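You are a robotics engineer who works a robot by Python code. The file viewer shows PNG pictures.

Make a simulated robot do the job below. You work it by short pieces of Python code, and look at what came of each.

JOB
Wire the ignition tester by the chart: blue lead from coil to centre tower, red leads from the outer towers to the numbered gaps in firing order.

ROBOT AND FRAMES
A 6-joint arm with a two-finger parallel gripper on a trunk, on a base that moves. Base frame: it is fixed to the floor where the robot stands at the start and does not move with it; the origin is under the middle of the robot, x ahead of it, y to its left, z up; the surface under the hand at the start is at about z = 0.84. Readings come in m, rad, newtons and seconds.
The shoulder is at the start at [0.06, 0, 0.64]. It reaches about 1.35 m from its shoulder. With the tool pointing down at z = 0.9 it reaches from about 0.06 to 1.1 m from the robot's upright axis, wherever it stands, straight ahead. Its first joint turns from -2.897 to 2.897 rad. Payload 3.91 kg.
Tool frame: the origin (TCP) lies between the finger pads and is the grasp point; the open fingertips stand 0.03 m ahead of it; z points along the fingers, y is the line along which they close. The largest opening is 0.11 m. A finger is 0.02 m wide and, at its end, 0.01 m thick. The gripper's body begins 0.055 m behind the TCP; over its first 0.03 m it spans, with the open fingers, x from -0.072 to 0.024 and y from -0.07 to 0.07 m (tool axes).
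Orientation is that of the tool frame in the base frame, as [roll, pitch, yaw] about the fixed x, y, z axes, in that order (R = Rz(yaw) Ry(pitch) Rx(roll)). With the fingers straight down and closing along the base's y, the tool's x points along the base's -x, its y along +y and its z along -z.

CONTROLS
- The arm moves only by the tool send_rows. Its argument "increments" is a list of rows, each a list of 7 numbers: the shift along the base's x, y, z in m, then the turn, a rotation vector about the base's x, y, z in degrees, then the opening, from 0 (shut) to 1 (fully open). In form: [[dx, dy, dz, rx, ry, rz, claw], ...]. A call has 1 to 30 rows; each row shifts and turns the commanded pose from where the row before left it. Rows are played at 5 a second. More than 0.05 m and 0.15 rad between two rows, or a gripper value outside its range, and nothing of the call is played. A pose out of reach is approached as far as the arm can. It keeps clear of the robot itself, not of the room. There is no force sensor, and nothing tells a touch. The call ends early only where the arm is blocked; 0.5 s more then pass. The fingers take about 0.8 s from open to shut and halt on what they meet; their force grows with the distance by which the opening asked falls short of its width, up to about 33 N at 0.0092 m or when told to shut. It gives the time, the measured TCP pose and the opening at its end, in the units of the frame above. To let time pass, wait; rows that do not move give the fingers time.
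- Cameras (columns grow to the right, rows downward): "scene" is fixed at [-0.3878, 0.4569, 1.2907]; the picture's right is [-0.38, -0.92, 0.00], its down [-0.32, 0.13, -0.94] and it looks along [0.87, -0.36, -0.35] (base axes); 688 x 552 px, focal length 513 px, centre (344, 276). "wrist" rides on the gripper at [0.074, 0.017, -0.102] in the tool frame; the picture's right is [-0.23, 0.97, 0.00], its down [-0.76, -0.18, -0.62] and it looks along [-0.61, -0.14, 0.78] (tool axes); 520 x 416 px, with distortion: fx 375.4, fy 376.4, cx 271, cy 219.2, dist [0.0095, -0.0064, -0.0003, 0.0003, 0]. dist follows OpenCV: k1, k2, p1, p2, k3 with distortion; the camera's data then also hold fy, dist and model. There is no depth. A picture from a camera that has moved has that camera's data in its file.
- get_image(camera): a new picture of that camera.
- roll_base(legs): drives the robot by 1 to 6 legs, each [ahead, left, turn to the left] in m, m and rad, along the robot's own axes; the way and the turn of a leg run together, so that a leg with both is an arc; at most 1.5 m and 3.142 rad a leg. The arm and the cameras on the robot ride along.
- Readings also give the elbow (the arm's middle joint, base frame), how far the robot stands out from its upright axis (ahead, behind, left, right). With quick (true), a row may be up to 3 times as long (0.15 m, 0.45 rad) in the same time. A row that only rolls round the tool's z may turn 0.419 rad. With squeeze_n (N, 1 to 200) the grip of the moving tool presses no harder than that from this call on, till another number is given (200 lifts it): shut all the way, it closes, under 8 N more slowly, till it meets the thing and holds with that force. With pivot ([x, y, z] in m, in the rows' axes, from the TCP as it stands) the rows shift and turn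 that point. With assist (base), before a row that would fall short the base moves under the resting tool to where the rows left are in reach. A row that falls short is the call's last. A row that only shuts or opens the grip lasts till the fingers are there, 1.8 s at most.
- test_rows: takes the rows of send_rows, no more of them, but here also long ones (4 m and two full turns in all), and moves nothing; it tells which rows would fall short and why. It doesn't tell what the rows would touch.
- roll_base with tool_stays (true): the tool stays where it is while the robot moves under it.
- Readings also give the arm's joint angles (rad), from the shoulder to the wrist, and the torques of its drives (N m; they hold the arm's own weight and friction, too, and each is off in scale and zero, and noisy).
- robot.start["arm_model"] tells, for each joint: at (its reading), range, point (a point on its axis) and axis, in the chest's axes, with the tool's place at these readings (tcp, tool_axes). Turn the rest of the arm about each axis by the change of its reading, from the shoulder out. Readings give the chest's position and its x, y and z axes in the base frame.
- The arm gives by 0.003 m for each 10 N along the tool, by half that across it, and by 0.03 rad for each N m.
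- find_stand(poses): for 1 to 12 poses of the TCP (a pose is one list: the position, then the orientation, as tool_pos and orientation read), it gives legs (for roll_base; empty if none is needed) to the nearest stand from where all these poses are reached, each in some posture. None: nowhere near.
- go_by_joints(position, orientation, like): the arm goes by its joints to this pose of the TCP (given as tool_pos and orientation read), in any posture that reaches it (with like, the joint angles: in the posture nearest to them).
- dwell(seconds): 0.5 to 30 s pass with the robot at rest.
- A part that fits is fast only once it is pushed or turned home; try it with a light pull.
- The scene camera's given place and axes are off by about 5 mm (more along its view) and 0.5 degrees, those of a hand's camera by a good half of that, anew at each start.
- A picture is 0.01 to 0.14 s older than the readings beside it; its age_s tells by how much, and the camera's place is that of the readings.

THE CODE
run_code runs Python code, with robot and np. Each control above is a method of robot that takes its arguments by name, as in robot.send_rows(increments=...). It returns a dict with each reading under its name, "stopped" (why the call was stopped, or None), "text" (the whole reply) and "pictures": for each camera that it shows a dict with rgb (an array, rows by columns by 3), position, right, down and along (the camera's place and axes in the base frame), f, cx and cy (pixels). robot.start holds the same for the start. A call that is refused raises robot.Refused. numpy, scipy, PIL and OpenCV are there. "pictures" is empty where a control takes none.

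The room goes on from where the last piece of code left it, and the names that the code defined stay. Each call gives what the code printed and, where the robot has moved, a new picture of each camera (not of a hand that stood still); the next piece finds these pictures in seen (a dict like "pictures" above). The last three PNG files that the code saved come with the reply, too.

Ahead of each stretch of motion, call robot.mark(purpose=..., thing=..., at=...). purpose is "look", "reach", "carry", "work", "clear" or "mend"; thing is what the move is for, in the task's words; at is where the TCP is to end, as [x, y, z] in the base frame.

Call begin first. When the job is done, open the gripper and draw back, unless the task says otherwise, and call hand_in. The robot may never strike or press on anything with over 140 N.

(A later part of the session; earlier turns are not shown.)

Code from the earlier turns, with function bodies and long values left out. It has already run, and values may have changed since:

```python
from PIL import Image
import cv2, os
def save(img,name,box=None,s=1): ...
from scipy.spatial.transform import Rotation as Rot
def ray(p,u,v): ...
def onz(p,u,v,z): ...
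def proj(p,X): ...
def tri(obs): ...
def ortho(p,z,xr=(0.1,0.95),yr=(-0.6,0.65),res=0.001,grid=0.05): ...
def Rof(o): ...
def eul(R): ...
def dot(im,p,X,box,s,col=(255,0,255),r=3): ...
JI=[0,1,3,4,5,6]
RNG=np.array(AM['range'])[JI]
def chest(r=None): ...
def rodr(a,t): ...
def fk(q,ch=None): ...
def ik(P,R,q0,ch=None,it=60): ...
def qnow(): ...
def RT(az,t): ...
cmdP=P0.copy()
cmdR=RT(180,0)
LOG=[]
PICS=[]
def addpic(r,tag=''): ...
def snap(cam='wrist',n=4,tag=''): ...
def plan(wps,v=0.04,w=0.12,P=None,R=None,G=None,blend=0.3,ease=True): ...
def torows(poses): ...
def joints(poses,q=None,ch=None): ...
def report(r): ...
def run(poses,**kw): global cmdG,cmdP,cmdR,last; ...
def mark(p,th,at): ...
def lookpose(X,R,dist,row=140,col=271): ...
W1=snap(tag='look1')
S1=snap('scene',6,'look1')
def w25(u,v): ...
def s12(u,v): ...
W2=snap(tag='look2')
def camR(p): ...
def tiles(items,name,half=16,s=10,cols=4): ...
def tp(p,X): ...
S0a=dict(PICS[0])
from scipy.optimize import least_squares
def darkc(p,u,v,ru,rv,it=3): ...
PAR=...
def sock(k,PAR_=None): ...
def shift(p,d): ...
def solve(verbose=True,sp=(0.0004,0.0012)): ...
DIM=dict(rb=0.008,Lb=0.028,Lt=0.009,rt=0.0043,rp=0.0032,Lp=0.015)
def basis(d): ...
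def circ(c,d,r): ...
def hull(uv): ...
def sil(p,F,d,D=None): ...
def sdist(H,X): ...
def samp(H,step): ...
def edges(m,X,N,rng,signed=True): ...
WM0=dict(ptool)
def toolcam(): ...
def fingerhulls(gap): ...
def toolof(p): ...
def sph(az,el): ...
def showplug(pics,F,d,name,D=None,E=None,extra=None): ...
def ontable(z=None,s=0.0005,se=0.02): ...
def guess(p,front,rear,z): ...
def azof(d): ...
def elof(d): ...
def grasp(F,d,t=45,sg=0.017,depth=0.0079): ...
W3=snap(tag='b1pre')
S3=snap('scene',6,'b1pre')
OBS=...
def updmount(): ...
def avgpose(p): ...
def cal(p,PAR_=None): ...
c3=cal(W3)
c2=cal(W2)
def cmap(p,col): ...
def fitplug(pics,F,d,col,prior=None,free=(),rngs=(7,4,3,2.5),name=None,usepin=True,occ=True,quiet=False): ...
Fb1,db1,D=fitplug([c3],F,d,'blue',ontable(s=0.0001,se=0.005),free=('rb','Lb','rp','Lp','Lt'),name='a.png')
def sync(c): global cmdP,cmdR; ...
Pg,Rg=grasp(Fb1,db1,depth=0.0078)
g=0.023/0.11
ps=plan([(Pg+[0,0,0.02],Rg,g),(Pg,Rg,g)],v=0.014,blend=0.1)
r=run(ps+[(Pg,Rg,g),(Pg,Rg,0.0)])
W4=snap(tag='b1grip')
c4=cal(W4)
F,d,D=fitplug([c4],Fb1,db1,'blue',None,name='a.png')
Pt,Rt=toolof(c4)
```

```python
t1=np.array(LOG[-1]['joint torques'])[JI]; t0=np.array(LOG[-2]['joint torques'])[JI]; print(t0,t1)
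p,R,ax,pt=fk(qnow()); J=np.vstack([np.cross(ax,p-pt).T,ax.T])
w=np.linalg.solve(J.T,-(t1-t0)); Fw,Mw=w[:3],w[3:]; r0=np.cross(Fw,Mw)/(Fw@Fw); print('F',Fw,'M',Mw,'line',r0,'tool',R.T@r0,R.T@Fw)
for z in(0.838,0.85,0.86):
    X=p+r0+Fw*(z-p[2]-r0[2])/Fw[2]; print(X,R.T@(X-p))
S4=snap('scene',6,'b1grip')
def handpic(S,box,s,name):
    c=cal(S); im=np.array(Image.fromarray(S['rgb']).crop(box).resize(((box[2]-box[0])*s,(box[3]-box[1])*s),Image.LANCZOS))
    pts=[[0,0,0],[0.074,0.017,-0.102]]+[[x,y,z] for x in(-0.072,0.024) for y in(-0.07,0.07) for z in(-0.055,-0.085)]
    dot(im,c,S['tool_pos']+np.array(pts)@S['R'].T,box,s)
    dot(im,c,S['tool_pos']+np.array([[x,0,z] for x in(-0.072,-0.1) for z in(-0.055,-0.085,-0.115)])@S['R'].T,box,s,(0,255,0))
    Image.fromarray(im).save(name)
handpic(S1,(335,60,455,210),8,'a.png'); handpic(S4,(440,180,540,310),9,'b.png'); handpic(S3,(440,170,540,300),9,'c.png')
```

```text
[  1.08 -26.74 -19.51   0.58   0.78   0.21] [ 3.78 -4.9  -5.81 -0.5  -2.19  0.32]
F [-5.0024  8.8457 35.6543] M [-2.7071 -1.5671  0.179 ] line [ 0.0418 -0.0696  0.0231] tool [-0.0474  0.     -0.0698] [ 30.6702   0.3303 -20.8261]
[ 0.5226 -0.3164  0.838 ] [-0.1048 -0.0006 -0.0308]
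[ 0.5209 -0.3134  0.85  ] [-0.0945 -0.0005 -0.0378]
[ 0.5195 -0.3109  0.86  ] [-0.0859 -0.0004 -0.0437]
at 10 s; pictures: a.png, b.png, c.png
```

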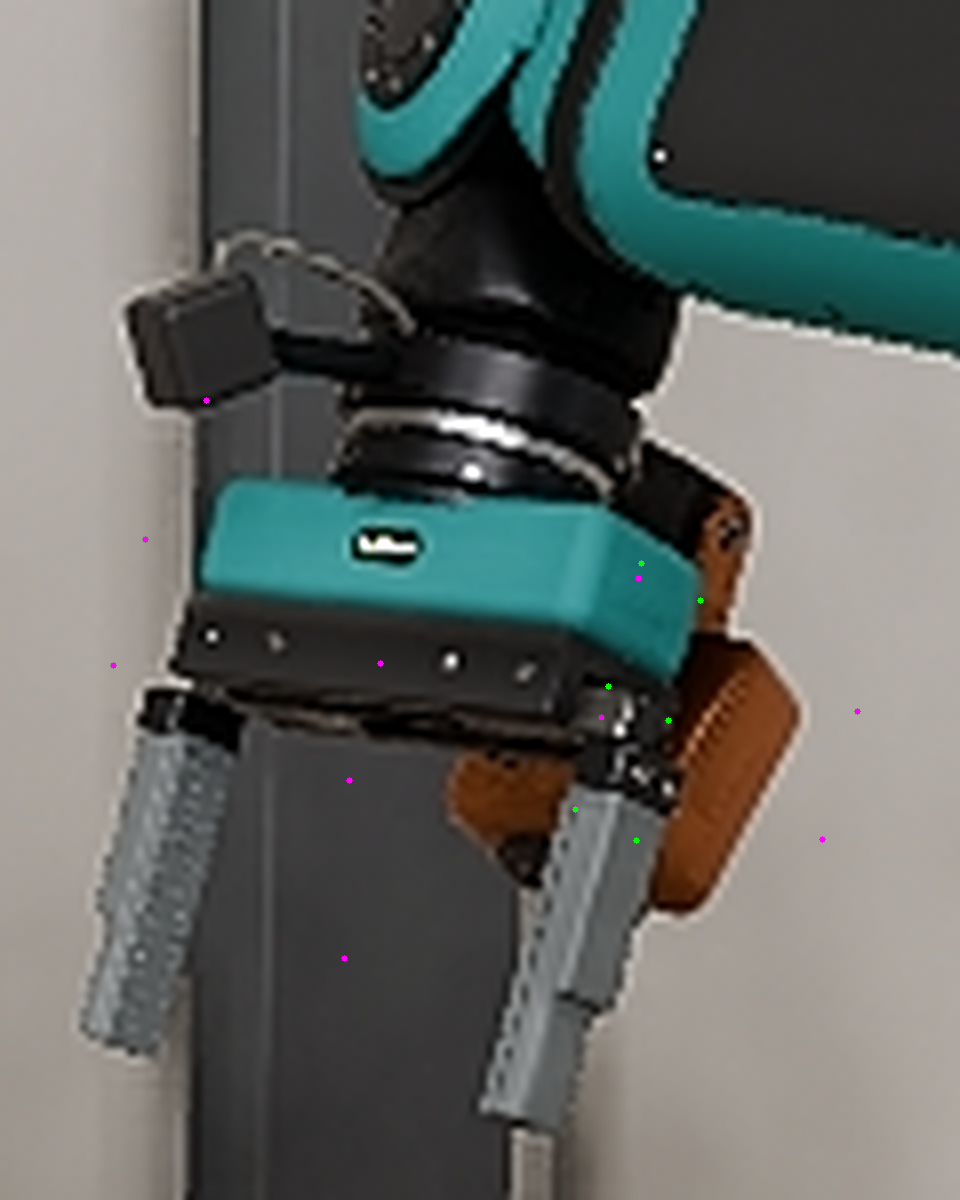

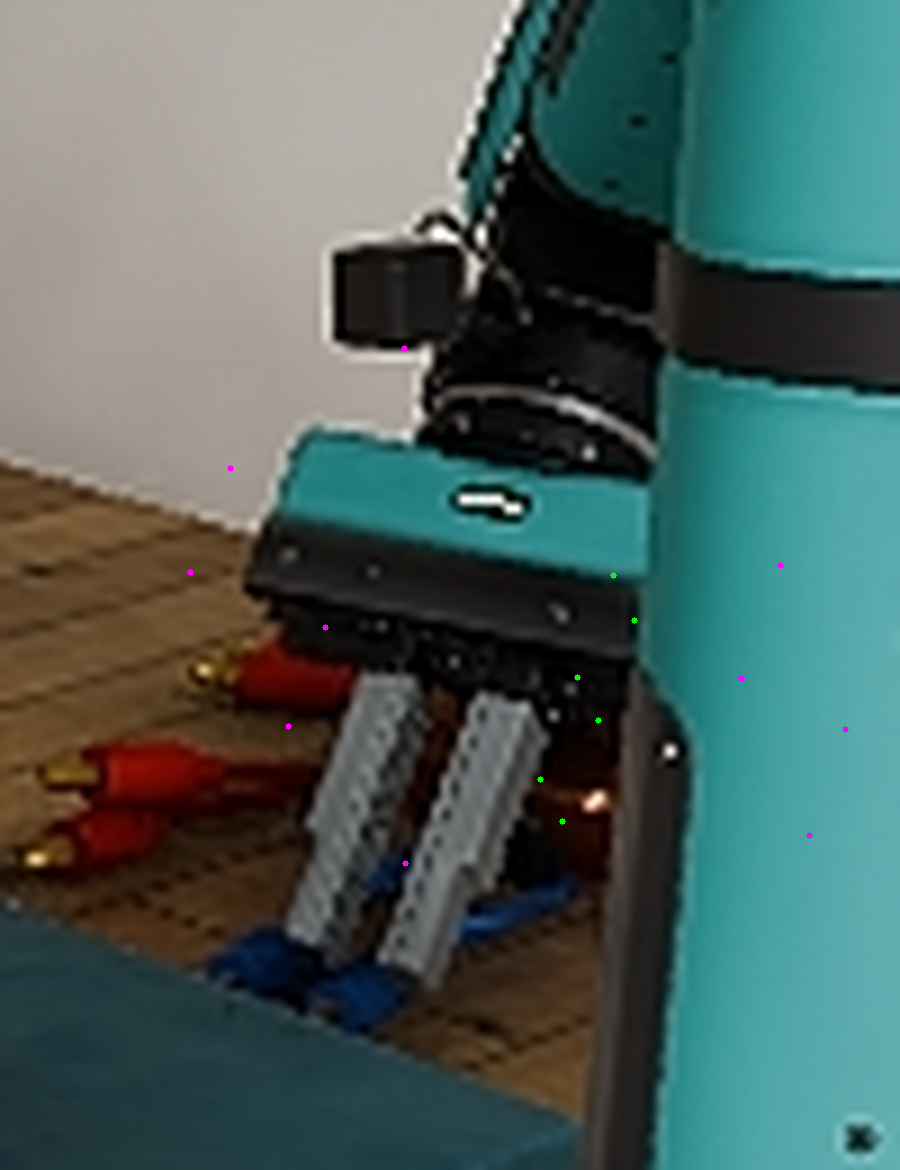

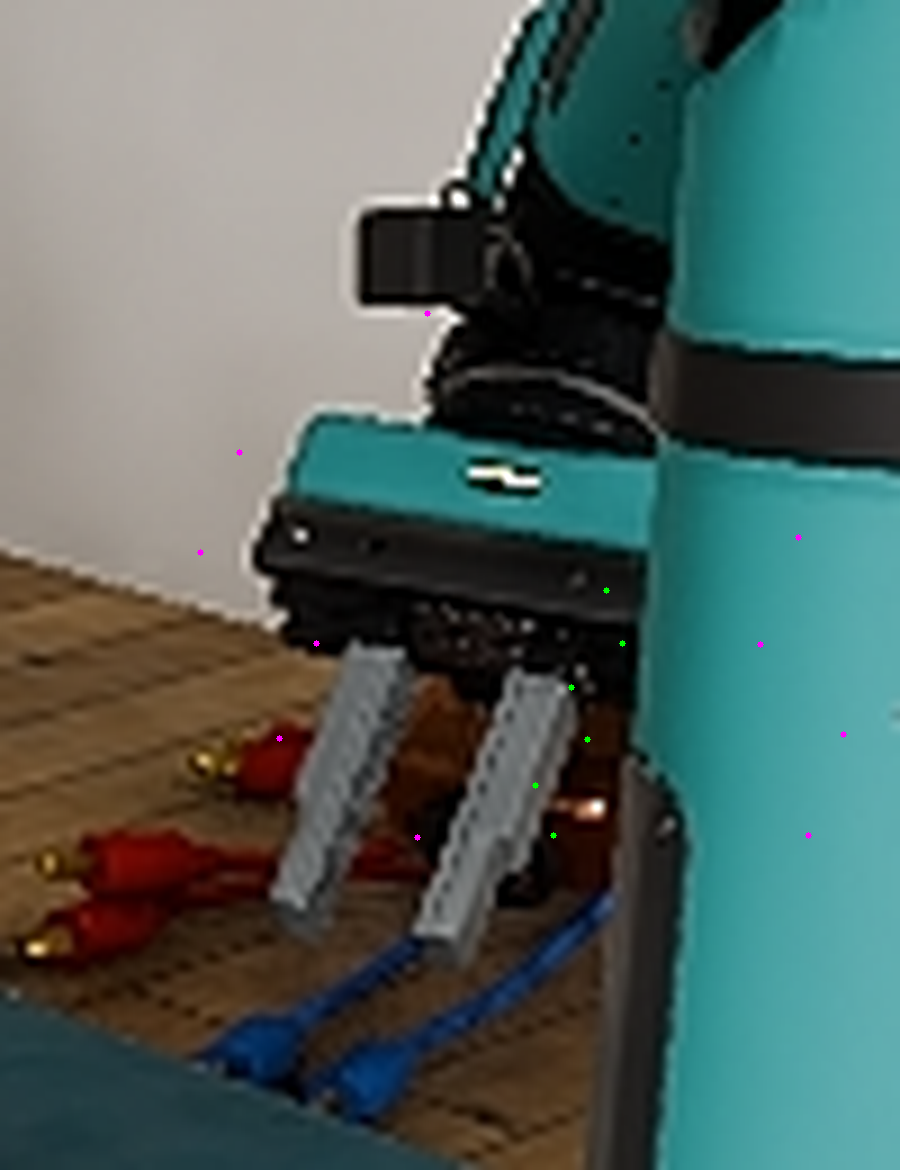

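```python
TP=28
Pg,Rg=grasp(Fb1,db1,t=TP,sg=0.020,depth=0.0078); print(Pg,cmdP)
g=0.024/0.11
pre=Pg+[0,0,0.016]
ps=plan([(cmdP+[0,0,0.012],RT(azof(db1),42),g),(pre,Rg,g)],v=0.012,w=0.08,blend=0.1)
ps=[(p,R,g) for p,R,_ in ps]
mark('mend','blue lead, first plug',pre); r=run(ps)
W5=snap(tag='b1re'); c5=cal(W5)
F,d,D=fitplug([c5],Fb1,db1,'blue',ontable(),name='a.png'); print(r['joint torques'])
```

```text
[ 0.4723 -0.2259  0.8699] [ 0.4753 -0.231   0.867 ]
t 12.3 stopped None pos [ 0.4723 -0.2245  0.888 ] err mm [-0.   1.4  2.1] rot err deg [-0.06 -0.    0.14] gap 0.0238 q [ 34.  -2. 114.  12.  93.  23.]
plug F [ 0.4621 -0.2067  0.8466] d [-0.4908  0.8713  0.0013] az 119.4 el 0.1 n 176 rms 0.20 {}
[1.38, -22.27, -1.43, -20.2, 0.43, 0.51, 0.15]
at 12 s; pictures: scene, wrist, a.png
```

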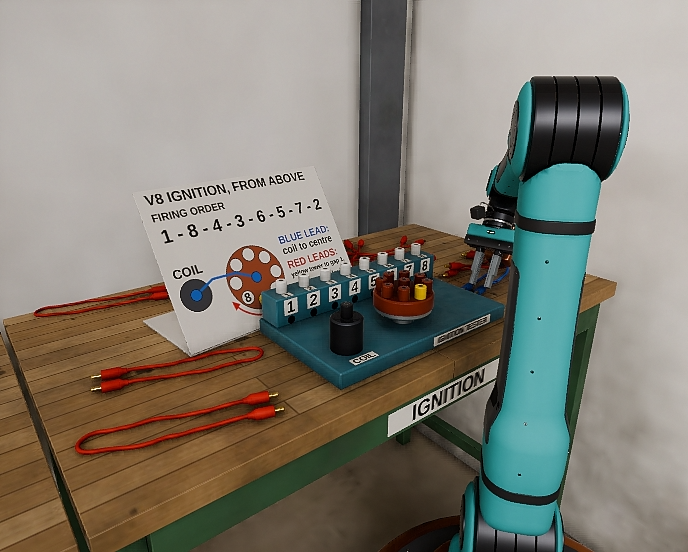

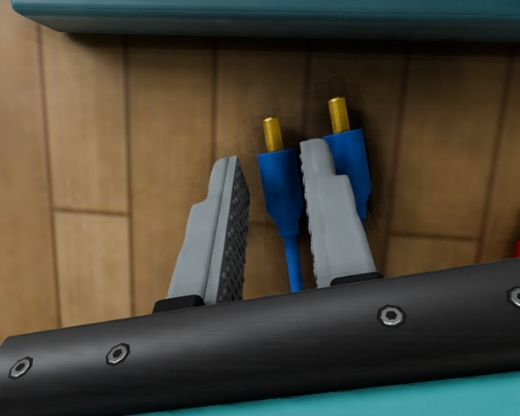

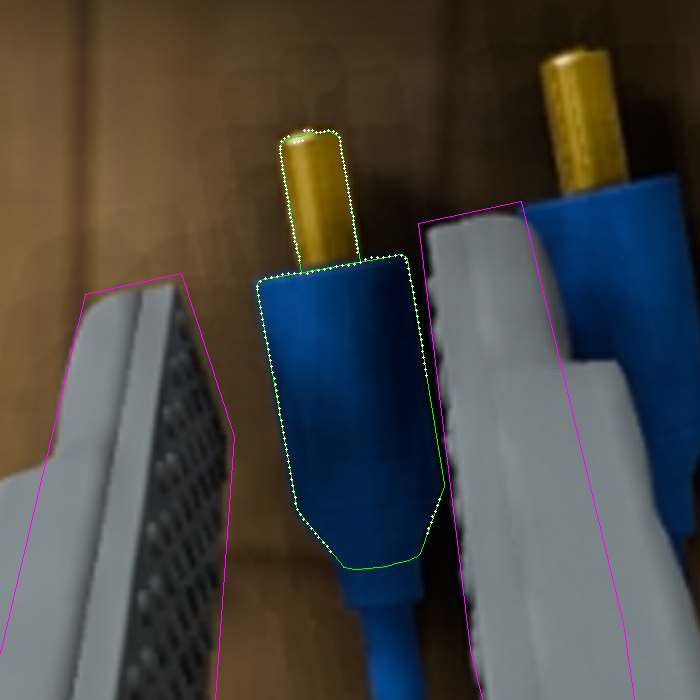

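```python
Fb1,db1=F,d
sync(c5)
Pg,Rg=grasp(Fb1,db1,t=TP,sg=0.020,depth=0.0075); print(Pg,Pg-cmdP)
ps=plan([(Pg+[0,0,0.009],Rg,g),(Pg,Rg,g)],v=0.01,blend=0.1)
mark('reach','blue lead, first plug',Pg); r=run(ps+[(Pg,Rg,g),(Pg,Rg,0.0)])
W6=snap(tag='b1grip2'); c6=cal(W6)
F,d,D=fitplug([c6],Fb1,db1,'blue',ontable(s=0.002,se=0.05),name='a.png'); Pt,Rt=toolof(c6); print(Rt.T@(F-Pt),Rt.T@d); print(r['joint torques'])
```

```text
sync [-0.2  1.   2.7] [-0.05  0.01  0.1 ]
[ 0.4745 -0.2287  0.8702] [ 0.0024 -0.0037 -0.0183]
t 13.7 stopped None pos [ 0.4735 -0.2288  0.8719] err mm [-1.  -0.1  1.7] rot err deg [ 0.06  0.13 -0.12] gap 0.0154 q [ 34.  -1. 115.  12.  92.  24.]
plug F [ 0.4614 -0.2067  0.8478] d [-0.4859  0.8735  0.0304] az 119.1 el 1.7 n 127 rms 0.25 {}
[ 0.0112 -0.      0.0335] [0.8954 0.0038 0.4452]
[0.15, -18.99, -1.67, -17.78, 0.21, -0.2, 0.29]
at 14 s; pictures: scene, wrist, a.png
```

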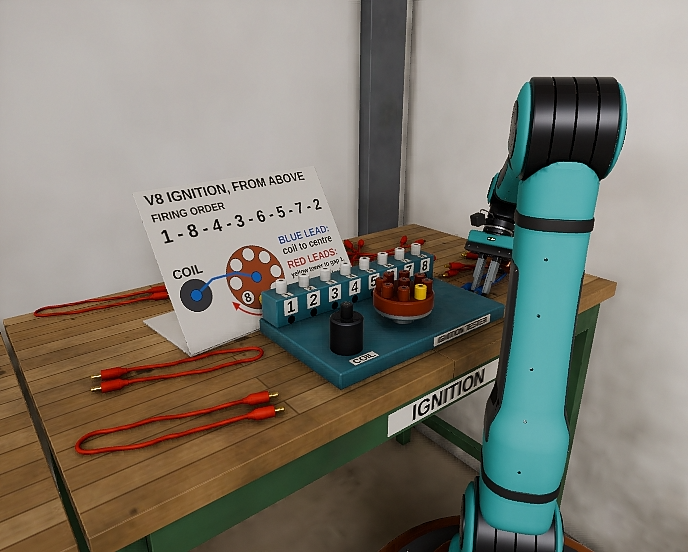

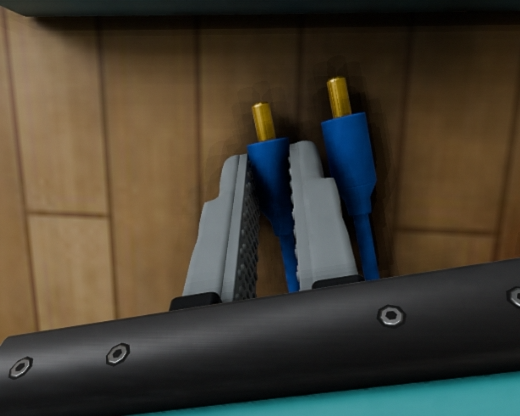

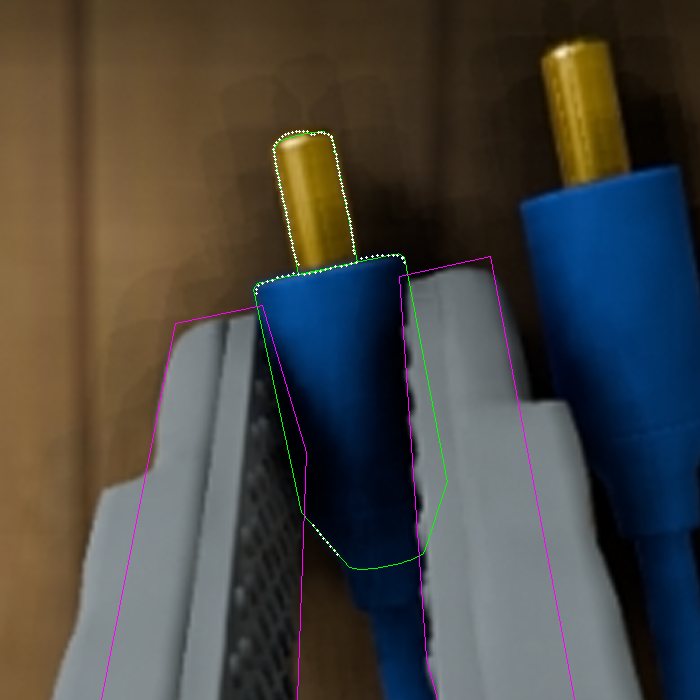

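```python
HF=Rt.T@(F-Pt); Hd=Rt.T@d
P1=cmdP+[0,0,0.04]; P2=np.array([0.445,-0.15,1.03])
ps=plan([(P1,RT(120,24),0),(P2,RT(128,-25),0)],v=0.028,w=0.11)
print(np.degrees(joints(ps)).round(0))
mark('carry','blue lead, first plug',sock('C')+[0,0,0.025]); r=run(ps)
W7=snap(tag='b1c1'); S7=snap('scene',6,'b1c1'); save(S7['rgb'],'a.png',(350,110,600,340),5)
```

```text
[[ 34.  -1. 114.  12.  92.  25.]
 [ 33.  -3. 113.  10.  92.  25.]
 [ 32.  -6. 113.   9.  89.  26.]
 [ 30.  -9. 113.   6.  86.  27.]
 [ 28. -12. 114.   4.  83.  28.]
 [ 26. -14. 115.   1.  80.  30.]
 [ 24. -17. 115.  -2.  77.  32.]
 [ 21. -19. 116.  -5.  74.  34.]
 [ 18. -22. 117.  -9.  71.  37.]
 [ 15. -24. 117. -14.  69.  40.]
 [ 14. -25. 118. -17.  68.  42.]]
t 16.5 stopped None pos [ 0.443  -0.148   1.0297] err mm [-2.   2.  -0.3] rot err deg [ 0.23  0.01 -0.05] gap 0.0153 q [ 14. -25. 118. -16.  68.  42.]
at 17 s; pictures: scene, wrist, a.png
```

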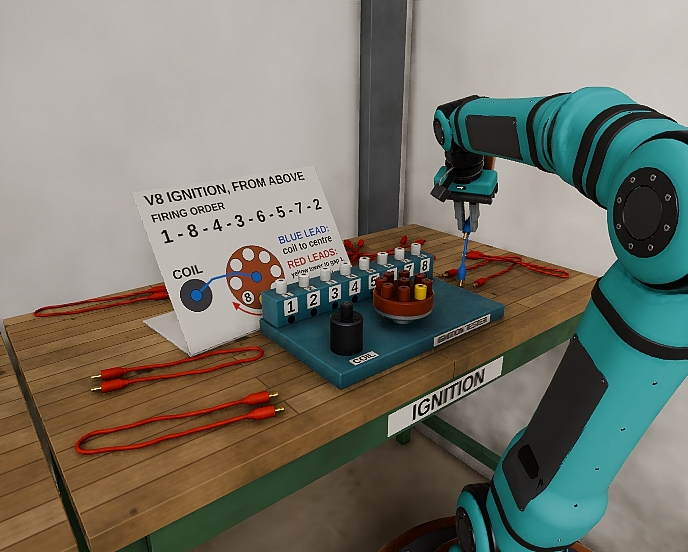

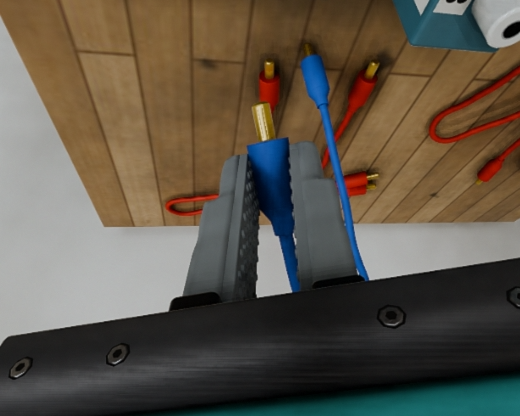

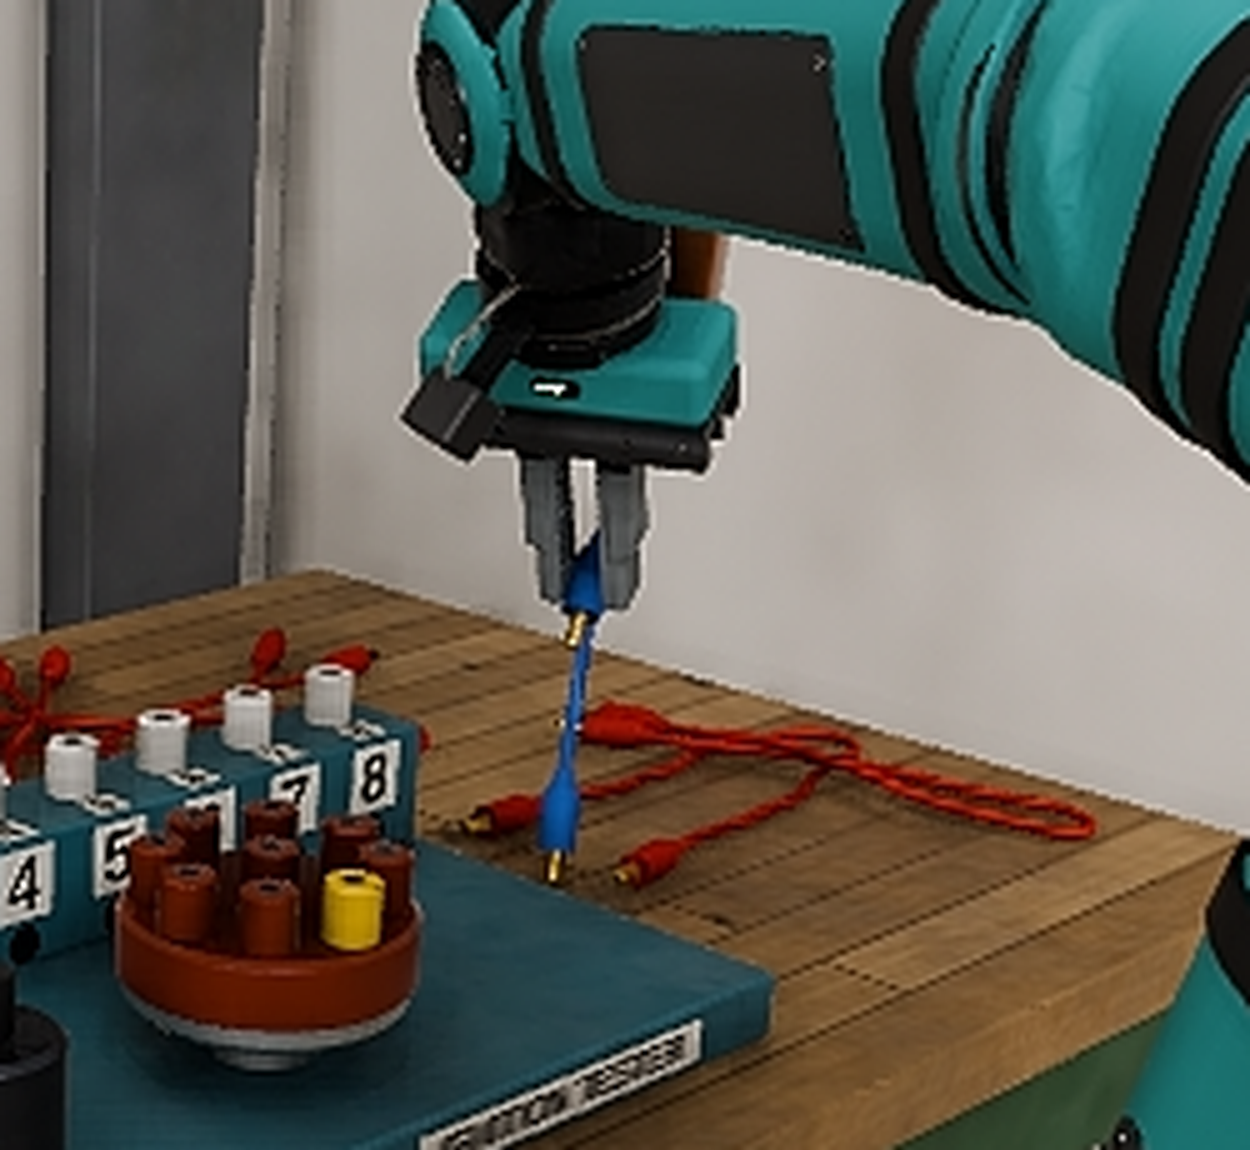

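```python
c7=cal(W7); s7=cal(S7)
Fa,e=tri([(c7,312,58),(s7,461,279.5)]); Ba,e2=tri([(c7,322,105),(s7,462.8,264)]); print(Fa,e,Ba,e2,np.linalg.norm(Fa-Ba))
F2,d2,_=fitplug([c7,s7],Fa,Fa-Ba,'blue',name='a.png')
def inhand(c,col,F=None,d=None,name='b.png',scene=None,sd=0.1,sp=0.003,quiet=False):
    """plug pose in the tool frame"""
    Pt,Rt=toolof(c); F=HF if F is None else F; d=Hd if d is None else d
    n=np.array([d[2],0,-d[0]])
    def pr(Fw,dw):
        f=Rt.T@(Fw-Pt); dd=Rt.T@dw
        return [f[1]/0.001,dd[1]/0.02,(dd@n)/sd,((f-F)@n)/sp]
    Fw,dw,_=fitplug([c]+([scene] if scene else []),Pt+Rt@F,Rt@d,col,pr,name=name,quiet=quiet)
    f,dd=Rt.T@(Fw-Pt),Rt.T@dw
    print('in hand F',f,'d',dd,'angle %.1f'%np.degrees(np.arctan2(dd[2],dd[0])),'tip',f+dd*DIM['Lp']); return f,dd
HF,Hd=inhand(c7,'blue')
save(W7['rgb'],'c.png',s=2.5)
```

```text
[ 0.5209 -0.2012  0.8577] [array([-0.6,  0.5]), array([-0.2,  0. ])] [ 0.5313 -0.2114  0.8909] [array([ 0.7, -0.6]), array([ 0.3, -0.1])] 0.036249166236594424
plug F [ 0.5231 -0.2051  0.8564] d [-0.1388  0.0877 -0.9864] az 147.7 el -80.6 n 122 rms 0.50 {}
plug F [ 0.4455 -0.1511  0.9951] d [-0.392   0.4973 -0.774 ] az 128.2 el -50.7 n 113 rms 0.30 {}
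in hand F [0.0112 0.0002 0.0331] d [ 0.8992 -0.0057  0.4375] angle 25.9 tip [0.024  0.0001 0.0393]
at 17 s; pictures: a.png, b.png, c.png
```

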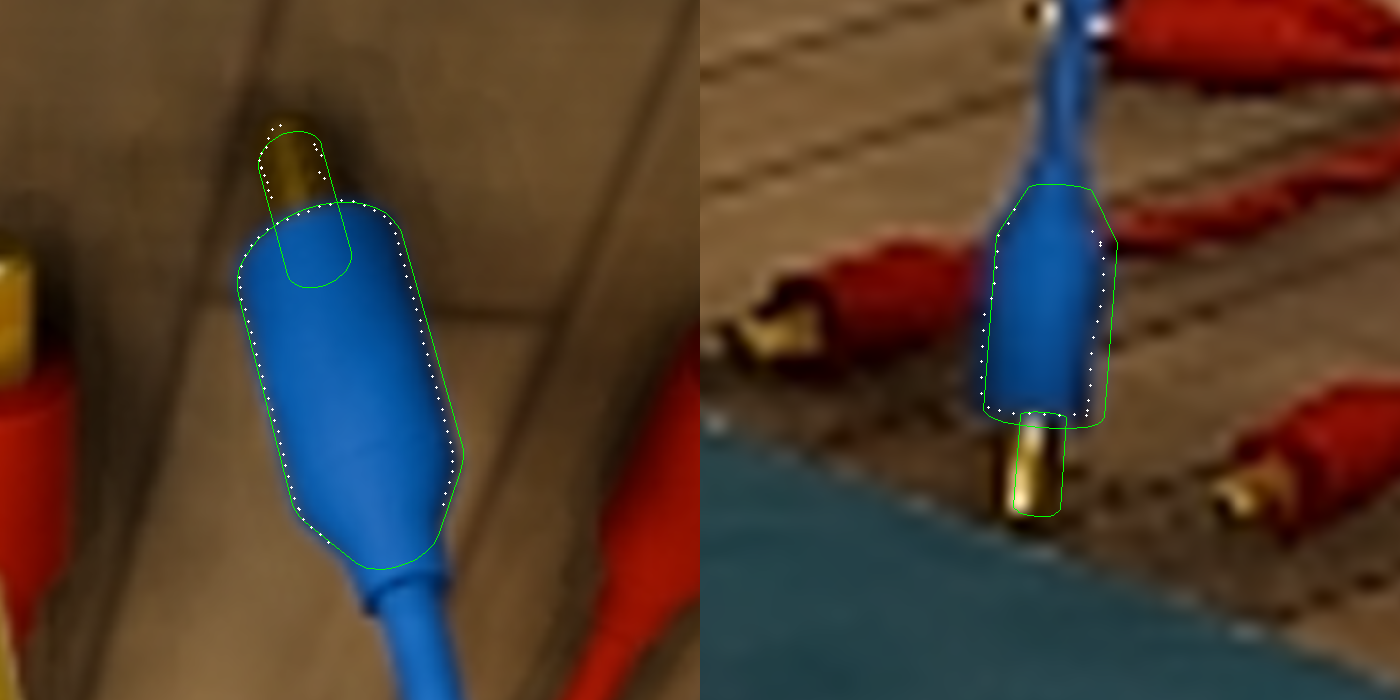

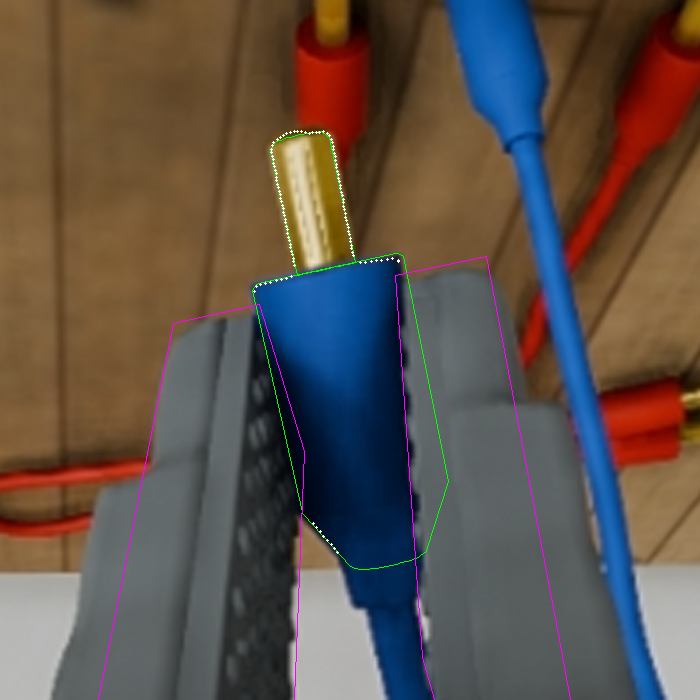

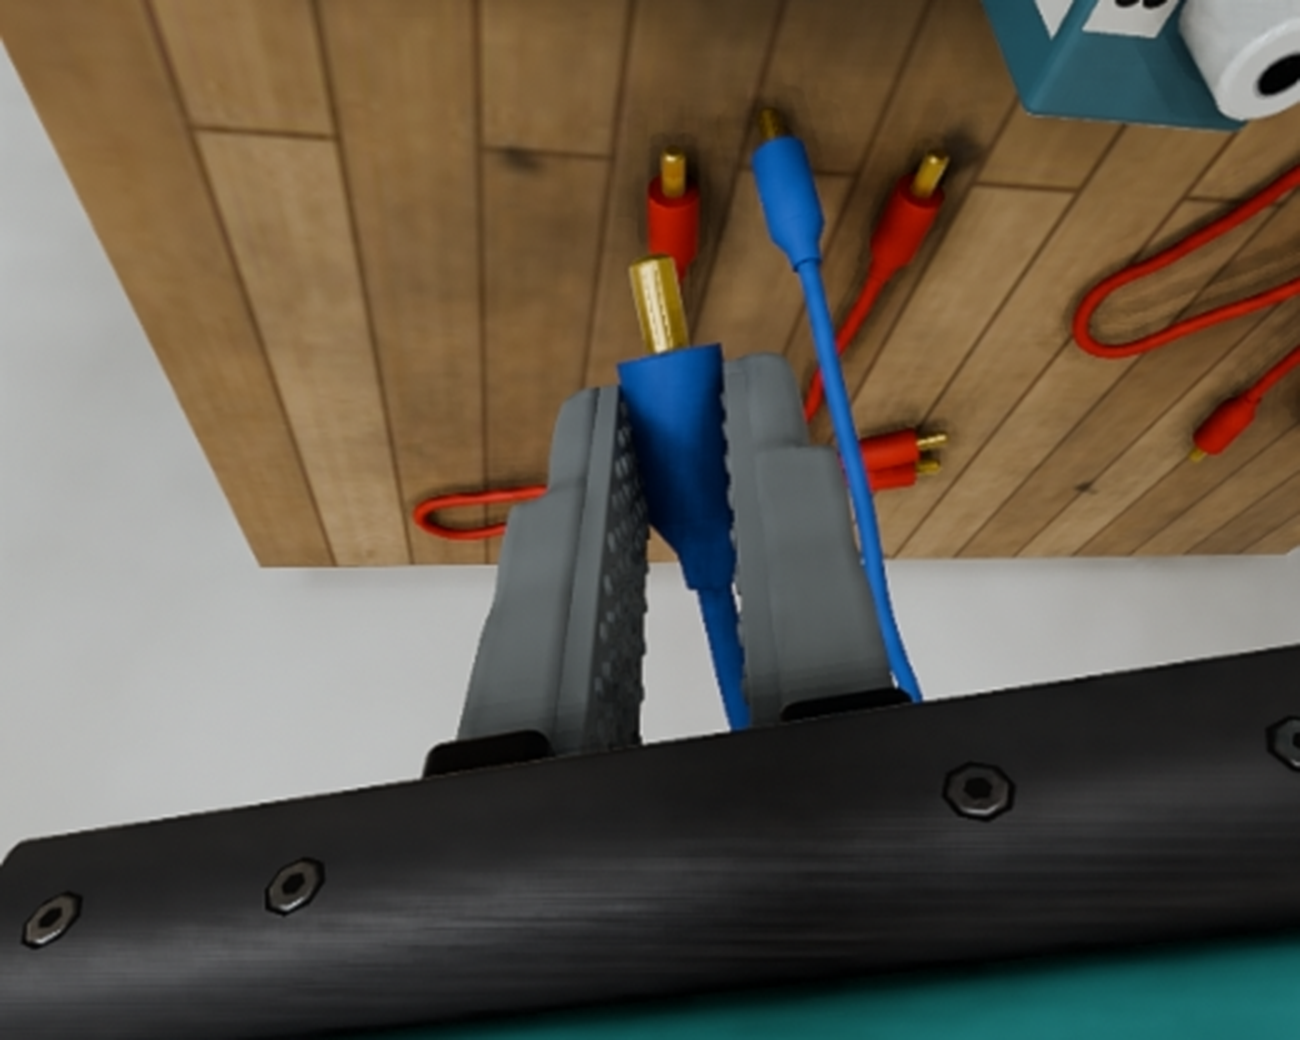

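```python
s0=cal(S0a)
X,e=tri([(cal(W3),95.5,47.5),(cal(S7),504.5,305.0)]); print('base corner top',X,e); ZB=X[2]
print('front left top',onz(s0,341,373.5,ZB),'bottom',onz(s0,341.5,389,0.839),'back left top',onz(s0,261,319.5,ZB))
print('coil front bottom',onz(s0,346.5,354.7,ZB))
o,dd=ray(s0,346.5,354.7); h=dd.copy();h[2]=0;h/=np.linalg.norm(h); cc=onz(s0,346.5,354.7,ZB); rad=16.7/513*np.linalg.norm(cc-o); cc=cc+h*rad; print('coil centre',cc,rad)
o,dd=ray(s0,346.3,303.2); print('coil top',o+dd*((cc-o)@h)/(dd@h))
A=onz(s0,191,356,0.839); B=onz(s0,258,329,0.839); u=(B-A)/np.linalg.norm(B-A); o,dd=ray(s0,133,192); TL=o+dd*((A-o)@u)/(dd@u); TR=onz(s0,314,166,TL[2]); print('chart',A,u,TL,TR,onz(cal(W1),403,188,0.839))
print('bar: front bottom left',onz(s0,278,327.5,ZB)); fb=onz(s0,278,327.5,ZB); o,dd=ray(s0,276.5,299.5); hh=dd.copy();hh[2]=0; print(o+dd*((fb-o)@hh)/(dd@hh))
print('table',onz(s0,4,320,0.839),onz(s0,414,224,0.839),onz(s0,617,283,0.839),onz(s0,78,530,0.839))
def inspose(S,az,h=0.0,F=None,d=None):
    F=HF if F is None else F; d=Hd if d is None else d
    R=RT(az,np.degrees(np.arctan2(d[2],d[0]))-90); v=R@d
    R=Rot.align_vectors([[0,0,-1]],[v])[0].as_matrix()@R
    return np.array(S)+[0,0,h]-R@F,R
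for k in['C','K','T0','T4','G1','G4','G8']:
    for az in[90,105,120,150,180,210,240,270,285,300]:
        P,R=inspose(sock(k),az); q,e=ik(P,R,np.radians([0,-30,130,-60*np.sin(np.radians(az)),60,60*np.sin(np.radians(az))]))
        print(k,az,np.degrees(q).round(0),'' if e<1e-3 and (q>RNG[:,0]).all() and (q<RNG[:,1]).all() else 'X',end=' | ')
    print()
```

```text
base corner top [ 0.3493 -0.1864  0.8677] [array([ 0.8, -0.3]), array([ 0.2, -0. ])]
front left top [0.2379 0.2093 0.8677] bottom [0.2391 0.208  0.839 ] back left top [0.4699 0.2767 0.8677]
coil front bottom [0.2875 0.1795 0.8677]
coil centre [0.3129 0.169  0.8677] 0.027537088340865257
coil top [0.3131 0.1693 0.9471]
chart [0.4331 0.411  0.839 ] [ 0.3975 -0.9176  0.    ] [0.5576 0.4649 1.1061] [0.7048 0.0844 1.1061] [0.5809 0.0256 0.839 ]
bar: front bottom left [0.4256 0.2562 0.8677]
[0.4256 0.2563 0.9229]
table [0.7234 0.7387 0.839 ] [ 1.0461 -0.3782  0.839 ] [ 0.4013 -0.5557  0.839 ] [0.0994 0.5674 0.839 ]
C 90 [-39. -18. 129. -49. 111. 129.]  | C 105 [-43. -23. 132. -55. 105. 121.]  | C 120 [-47. -28. 136. -60.  97. 113.]  | C 150 [-48. -42. 142. -66.  75.  94.]  | C 180 [-19. -53. 145. -36.  31.  41.]  | C 210 [ 29. -47. 143.  63.  60. -81.]  | C 240 [  36.  -34.  138.   63.   89. -105.]  | C 270 [  29.  -22.  132.   54.  106. -122.]  | C 285 [  25.  -17.  128.   48.  112. -129.]  | C 300 [  19.  -13.  125.   41.  118. -137.] X | 
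K 90 [-57. -11. 124. -35. 122. 144.] X | K 105 [-63. -15. 126. -43. 117. 136.] X | K 120 [-68. -19. 130. -49. 111. 128.]  | K 150 [-77. -30. 136. -60.  97. 113.]  | K 180 [-78. -43. 142. -65.  75.  93.]  | K 210 [-46. -54. 145. -30.  30.  34.]  | K 240 [  3. -48. 143.  64.  64. -83.]  | K 270 [   8.  -34.  139.   63.   91. -106.]  | K 285 [   5.  -28.  135.   59.  100. -115.]  | K 300 [   1.  -22.  132.   53.  107. -123.]  | 
T0 90 [-41. -22. 132. -48. 114. 129.]  | T0 105 [-47. -27. 135. -54. 108. 122.]  | T0 120 [-52. -32. 138. -59. 102. 114.]  | T0 150 [-56. -46. 143. -64.  83.  95.]  | T0 180 [-22. -58. 145. -34.  36.  39.]  | T0 210 [ 43. -51. 144.  64.  73. -85.]  | T0 240 [  44.  -37.  140.   61.   96. -108.]  | T0 270 [  35.  -25.  134.   52.  110. -124.]  | T0 285 [  29.  -20.  131.   46.  116. -131.] X | T0 300 [  23.  -16.  128.   39.  120. -139.] X | 
T4 90 [-37. -14. 126. -50. 109. 128.]  | T4 105 [-41. -19. 130. -56. 102. 121.]  | T4 120 [-43. -24. 133. -61.  93. 113.]  | T4 150 [-43. -37. 140. -67.  69.  95.]  | T4 180 [-19. -47. 143. -39.  27.  45.]  | T4 210 [ 19. -43. 142.  63.  50. -79.]  | T4 240 [  29.  -30.  137.   65.   82. -104.]  | T4 270 [  25.  -19.  130.   56.  102. -120.]  | T4 285 [  21.  -14.  126.   50.  109. -127.]  | T4 300 [  17.   -9.  122.   43.  116. -135.] X | 
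G1 90 [-49.   3. 110. -42. 117. 137.] X | G1 105 [-53.  -1. 114. -49. 109. 130.]  | G1 120 [-56.  -6. 119. -56. 101. 123.]  | G1 150 [-59. -16. 128. -66.  79. 110.]  | G1 180 [-53. -28. 136. -71.  49.  92.]  | G1 210 [-33. -34. 139. -11.  11.  13.]  | G1 240 [-12. -28. 136.  71.  46. -89.]  | G1 270 [  -5.  -17.  129.   67.   77. -107.]  | G1 285 [  -5.  -12.  124.   62.   89. -114.]  | G1 300 [  -7.   -6.  120.   57.   99. -121.]  | 
G4 90 [-35.  -4. 117. -50. 108. 128.]  | G4 105 [-38.  -8. 121. -57.  99. 121.]  | G4 120 [-40. -13. 126. -62.  89. 115.]  | G4 150 [-39. -25. 134. -70.  63.  99.]  | G4 180 [-23. -34. 139. -59.  25.  67.]  | G4 210 [  2. -33. 139.  65.  32. -76.]  | G4 240 [  14.  -23.  133.   69.   68. -102.]  | G4 270 [  14.  -12.  124.   61.   92. -116.]  | G4 285 [  12.   -7.  120.   55.  102. -123.]  | G4 300 [   9.   -2.  115.   48.  110. -130.]  | 
G8 90 [-14.  -6. 120. -61.  91. 117.]  | G8 105 [-14. -12. 125. -66.  80. 111.]  | G8 120 [-13. -17. 129. -70.  66. 104.]  | G8 150 [ -2. -27. 135. -70.  31.  82.]  | G8 180 [ 18. -28. 136.  61.  19. -68.]  | G8 210 [ 33. -20. 131.  72.  57. -99.]  | G8 240 [  35.   -9.  122.   64.   85. -113.]  | G8 270 [  32.    1.  112.   52.  105. -125.]  | G8 285 [  28.    5.  108.   45.  114. -132.]  | G8 300 [  25.    8.  104.   37.  121. -141.] X |
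at 17 s; pictures: none, as the robot has not moved
```

```python
PAR['K']=np.array([0.3131,0.1693,0.949]); ZB=0.868
E1=np.array([np.cos(PAR['gap'][3]),np.sin(PAR['gap'][3]),0]); E2=np.array([-E1[1],E1[0],0])
def boxpts(x,y,z,st=0.006):
    g=[np.linspace(a,b,max(2,int(abs(b-a)/st)+1)) for a,b in(x,y,z)]; X=np.stack(np.meshgrid(*g,indexing='ij'),-1)
    m=np.ones(X.shape[:3],bool); m[1:-1,1:-1,1:-1]=False; return X[m]
def handparts(gap):
    g=gap/2; H={}
    H['tip']=np.vstack([boxpts((-0.0096,0.0096),(s*g,s*(g+0.01)),(0.004,0.03),0.002) for s in(1,-1)])
    H['finger']=np.vstack([boxpts((-0.0096,0.0096),(s*g,s*(g+0.016)),(-0.045,0.005),0.003) for s in(1,-1)]+[boxpts((-0.013,0.013),(s*g,s*(g+0.02)),(-0.056,-0.043),0.004) for s in(1,-1)])
    H['body']=boxpts((-0.024,0.024),(-0.062,0.062),(-0.105,-0.055))
    c=boxpts((-0.016,0.016),(-0.016,0.016),(-0.028,0.0),0.004); H['cam']=WM0['position']+c@camR(WM0).T
    H['orange']=np.vstack([boxpts((-0.105,-0.06),(-0.045,0.045),(-0.1,-0.042)),boxpts((-0.103,-0.08),(-0.015,0.015),(-0.045,-0.031)),boxpts((-0.08,-0.03),(-0.02,0.02),(-0.14,-0.1))])
    H['wrist']=np.vstack([circ(np.array([0,0,z]),np.array([0,0,1.]),r) for z,r in((-0.11,0.04),(-0.13,0.042),(-0.15,0.045),(-0.17,0.062),(-0.205,0.07),(-0.24,0.06))])
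    return H
def sdbox(X,c,ax,h):
    q=np.abs((X-c)@ax)-h; return np.linalg.norm(np.maximum(q,0),axis=1)+np.minimum(q.max(1),0)
def sdcyl(X,c,r,z0,z1):
    q=np.stack([np.linalg.norm(X[:,:2]-c[:2],axis=1)-r,np.abs(X[:,2]-(z0+z1)/2)-(z1-z0)/2],1); return np.linalg.norm(np.maximum(q,0),axis=1)+np.minimum(q.max(1),0)
SOCKS=['C','K']+['T%d'%i for i in range(8)]+['G%d'%i for i in range(1,9)]
PLUGGED=set()
AXB=np.stack([E1,E2,[0,0,1]],1)
chA=np.array([0.4331,0.411,0.839]); chB=np.array([0.5809,0.0256,0.839]); chT=np.array([0.5576,0.4649,1.1061])
cu=(chB-chA)/np.linalg.norm(chB-chA); cv=chT-chA; cv-=cu*(cv@cu); cl=np.linalg.norm(cv); cv/=cl; cn=np.cross(cu,cv); cb=np.array([-cu[1],cu[0],0])
def obstacles(X,skip=(),table=True):
    O={}
    if table: O['table']=sdbox(X,np.array([0.2504,0.0058,0.809])+E2*0.335,AXB,np.array([0.585,0.335,0.03]))
    O['base']=sdbox(X,np.array([0.4096,0.0452,0.853]),AXB,np.array([0.206,0.122,0.015]))
    O['bar']=sdbox(X,(sock('G1')+sock('G8'))/2*[1,1,0]+[0,0,0.895]-E2*0.004,AXB,np.array([0.198,0.026,0.028]))
    O['cap']=sdcyl(X,sock('C'),0.054,0.868,0.929); O['coil']=sdcyl(X,sock('K'),0.028,0.868,0.927)
    O['chart']=sdbox(X,(chA+chB)/2+cv*cl/2,np.stack([cu,cv,cn],1),np.array([np.linalg.norm(chB-chA)/2,cl/2,0.002]))
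    O['post']=sdbox(X,np.array([1.06,-0.13,1.3]),AXB,np.array([0.09,0.07,0.6]))
    for k in SOCKS:
        s=sock(k)
        if k in skip: continue
        O[k]=sdcyl(X,s,0.0095,0.92,s[2])
        if k in PLUGGED: O['plug'+k]=np.minimum(sdcyl(X,s,0.0085,s[2],s[2]+0.028),sdcyl(X,s,0.0048,s[2],s[2]+0.05))
    return O
def clear(poses,gap=None,skip=(),lim=0.012,arm=True,table=True,show=True):
    best={}
    Q=joints(poses) if arm else None
    for i,(P,R,g) in enumerate(poses):
        H={k:P+v@R.T for k,v in handparts(gap if gap else max(g*0.11,0.0154)).items()}; rad={}
        if arm and not np.isnan(Q[i]).any():
            pt=fk(Q[i])[3]; t=np.linspace(0,1,25)[:,None]
            H['upper']=pt[1]+t*(pt[2]-pt[1]); rad['upper']=0.07; H['fore']=pt[3]+t*(pt[4]-pt[3]); rad['fore']=0.06
        for h,X in H.items():
            for o,dist in obstacles(X,skip,table).items():
                m=dist.min()-rad.get(h,0)
                if m<best.get((h,o),(lim,))[0]: best[(h,o)]=(m,i)
    if show: print('close:',', '.join('%s-%s %.1f@%d'%(h,o,m*1000,i) for (h,o),(m,i) in sorted(best.items(),key=lambda x:x[1][0])))
    return best
P,R=inspose(sock('C'),100,0); clear([(P,R,0)],arm=False)
Ph,Rh=inspose(sock('C'),100,0.032)
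ps=plan([(np.array([0.41,-0.07,1.06]),RT(110,-52),0),(Ph+[0.003,-0.015,0.03],Rh,0),(Ph,Rh,0)],v=0.025,w=0.1)
print(np.degrees(joints(ps)).round(0)); clear(ps)
```

```text
close: tip-C 2.8@0, cam-coil 10.3@0, tip-T1 11.8@0
[[ 12. -25. 118. -20.  68.  46.]
 [  7. -27. 119. -26.  68.  55.]
 [  2. -28. 120. -32.  70.  63.]
 [ -3. -28. 121. -39.  73.  72.]
 [ -8. -29. 122. -44.  76.  80.]
 [-13. -29. 123. -49.  81.  87.]
 [-18. -28. 124. -53.  86.  93.]
 [-22. -28. 124. -55.  91.  98.]
 [-27. -27. 125. -56.  95. 103.]
 [-32. -26. 125. -56. 100. 107.]
 [-36. -25. 126. -56. 105. 112.]
 [-39. -23. 126. -56. 109. 116.]
 [-41. -22. 127. -55. 109. 119.]
 [-42. -22. 128. -54. 109. 121.]]
close:
at 17 s; pictures: none, as the robot has not moved
```

```python
mark('carry','blue lead, first plug',inspose(sock('C'),100,0)[0]); r=run(ps)
W8=snap(tag='b1h1'); S8=snap('scene',6,'b1h1'); c8=cal(W8)
def showsock(p,name,s=2.5,box=None,rot=True):
    box=box or (0,0,p['rgb'].shape[1],p['rgb'].shape[0]); im=np.array(Image.fromarray(p['rgb']).crop(box).resize((int((box[2]-box[0])*s),int((box[3]-box[1])*s)),Image.LANCZOS))
    for k in SOCKS:
        X=sock(k)
        if (X-p['position'])@p['along']<0.04: continue
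        for rr in(0.0037,):
            uv=proj(p,circ(X,np.array([0,0,1.]),rr)); cv2.polylines(im,[np.round((uv+0.5-box[:2])*s-0.5).astype(np.int32)],True,(0,255,0),1)
    if rot: im=im[::-1,::-1]
    Image.fromarray(np.ascontiguousarray(im)).save(name)
showsock(c8,'a.png'); save(S8['rgb'],'b.png',(250,130,550,370),4.5)
```

```text
t 20.7 stopped None pos [0.3604 0.0599 1.0068] err mm [-0.2 -0.  -1.2] rot err deg [ 0.28 -0.3  -0.08] gap 0.0153 q [-42. -22. 128. -54. 109. 121.]
at 21 s; pictures: scene, wrist, a.png, b.png
```

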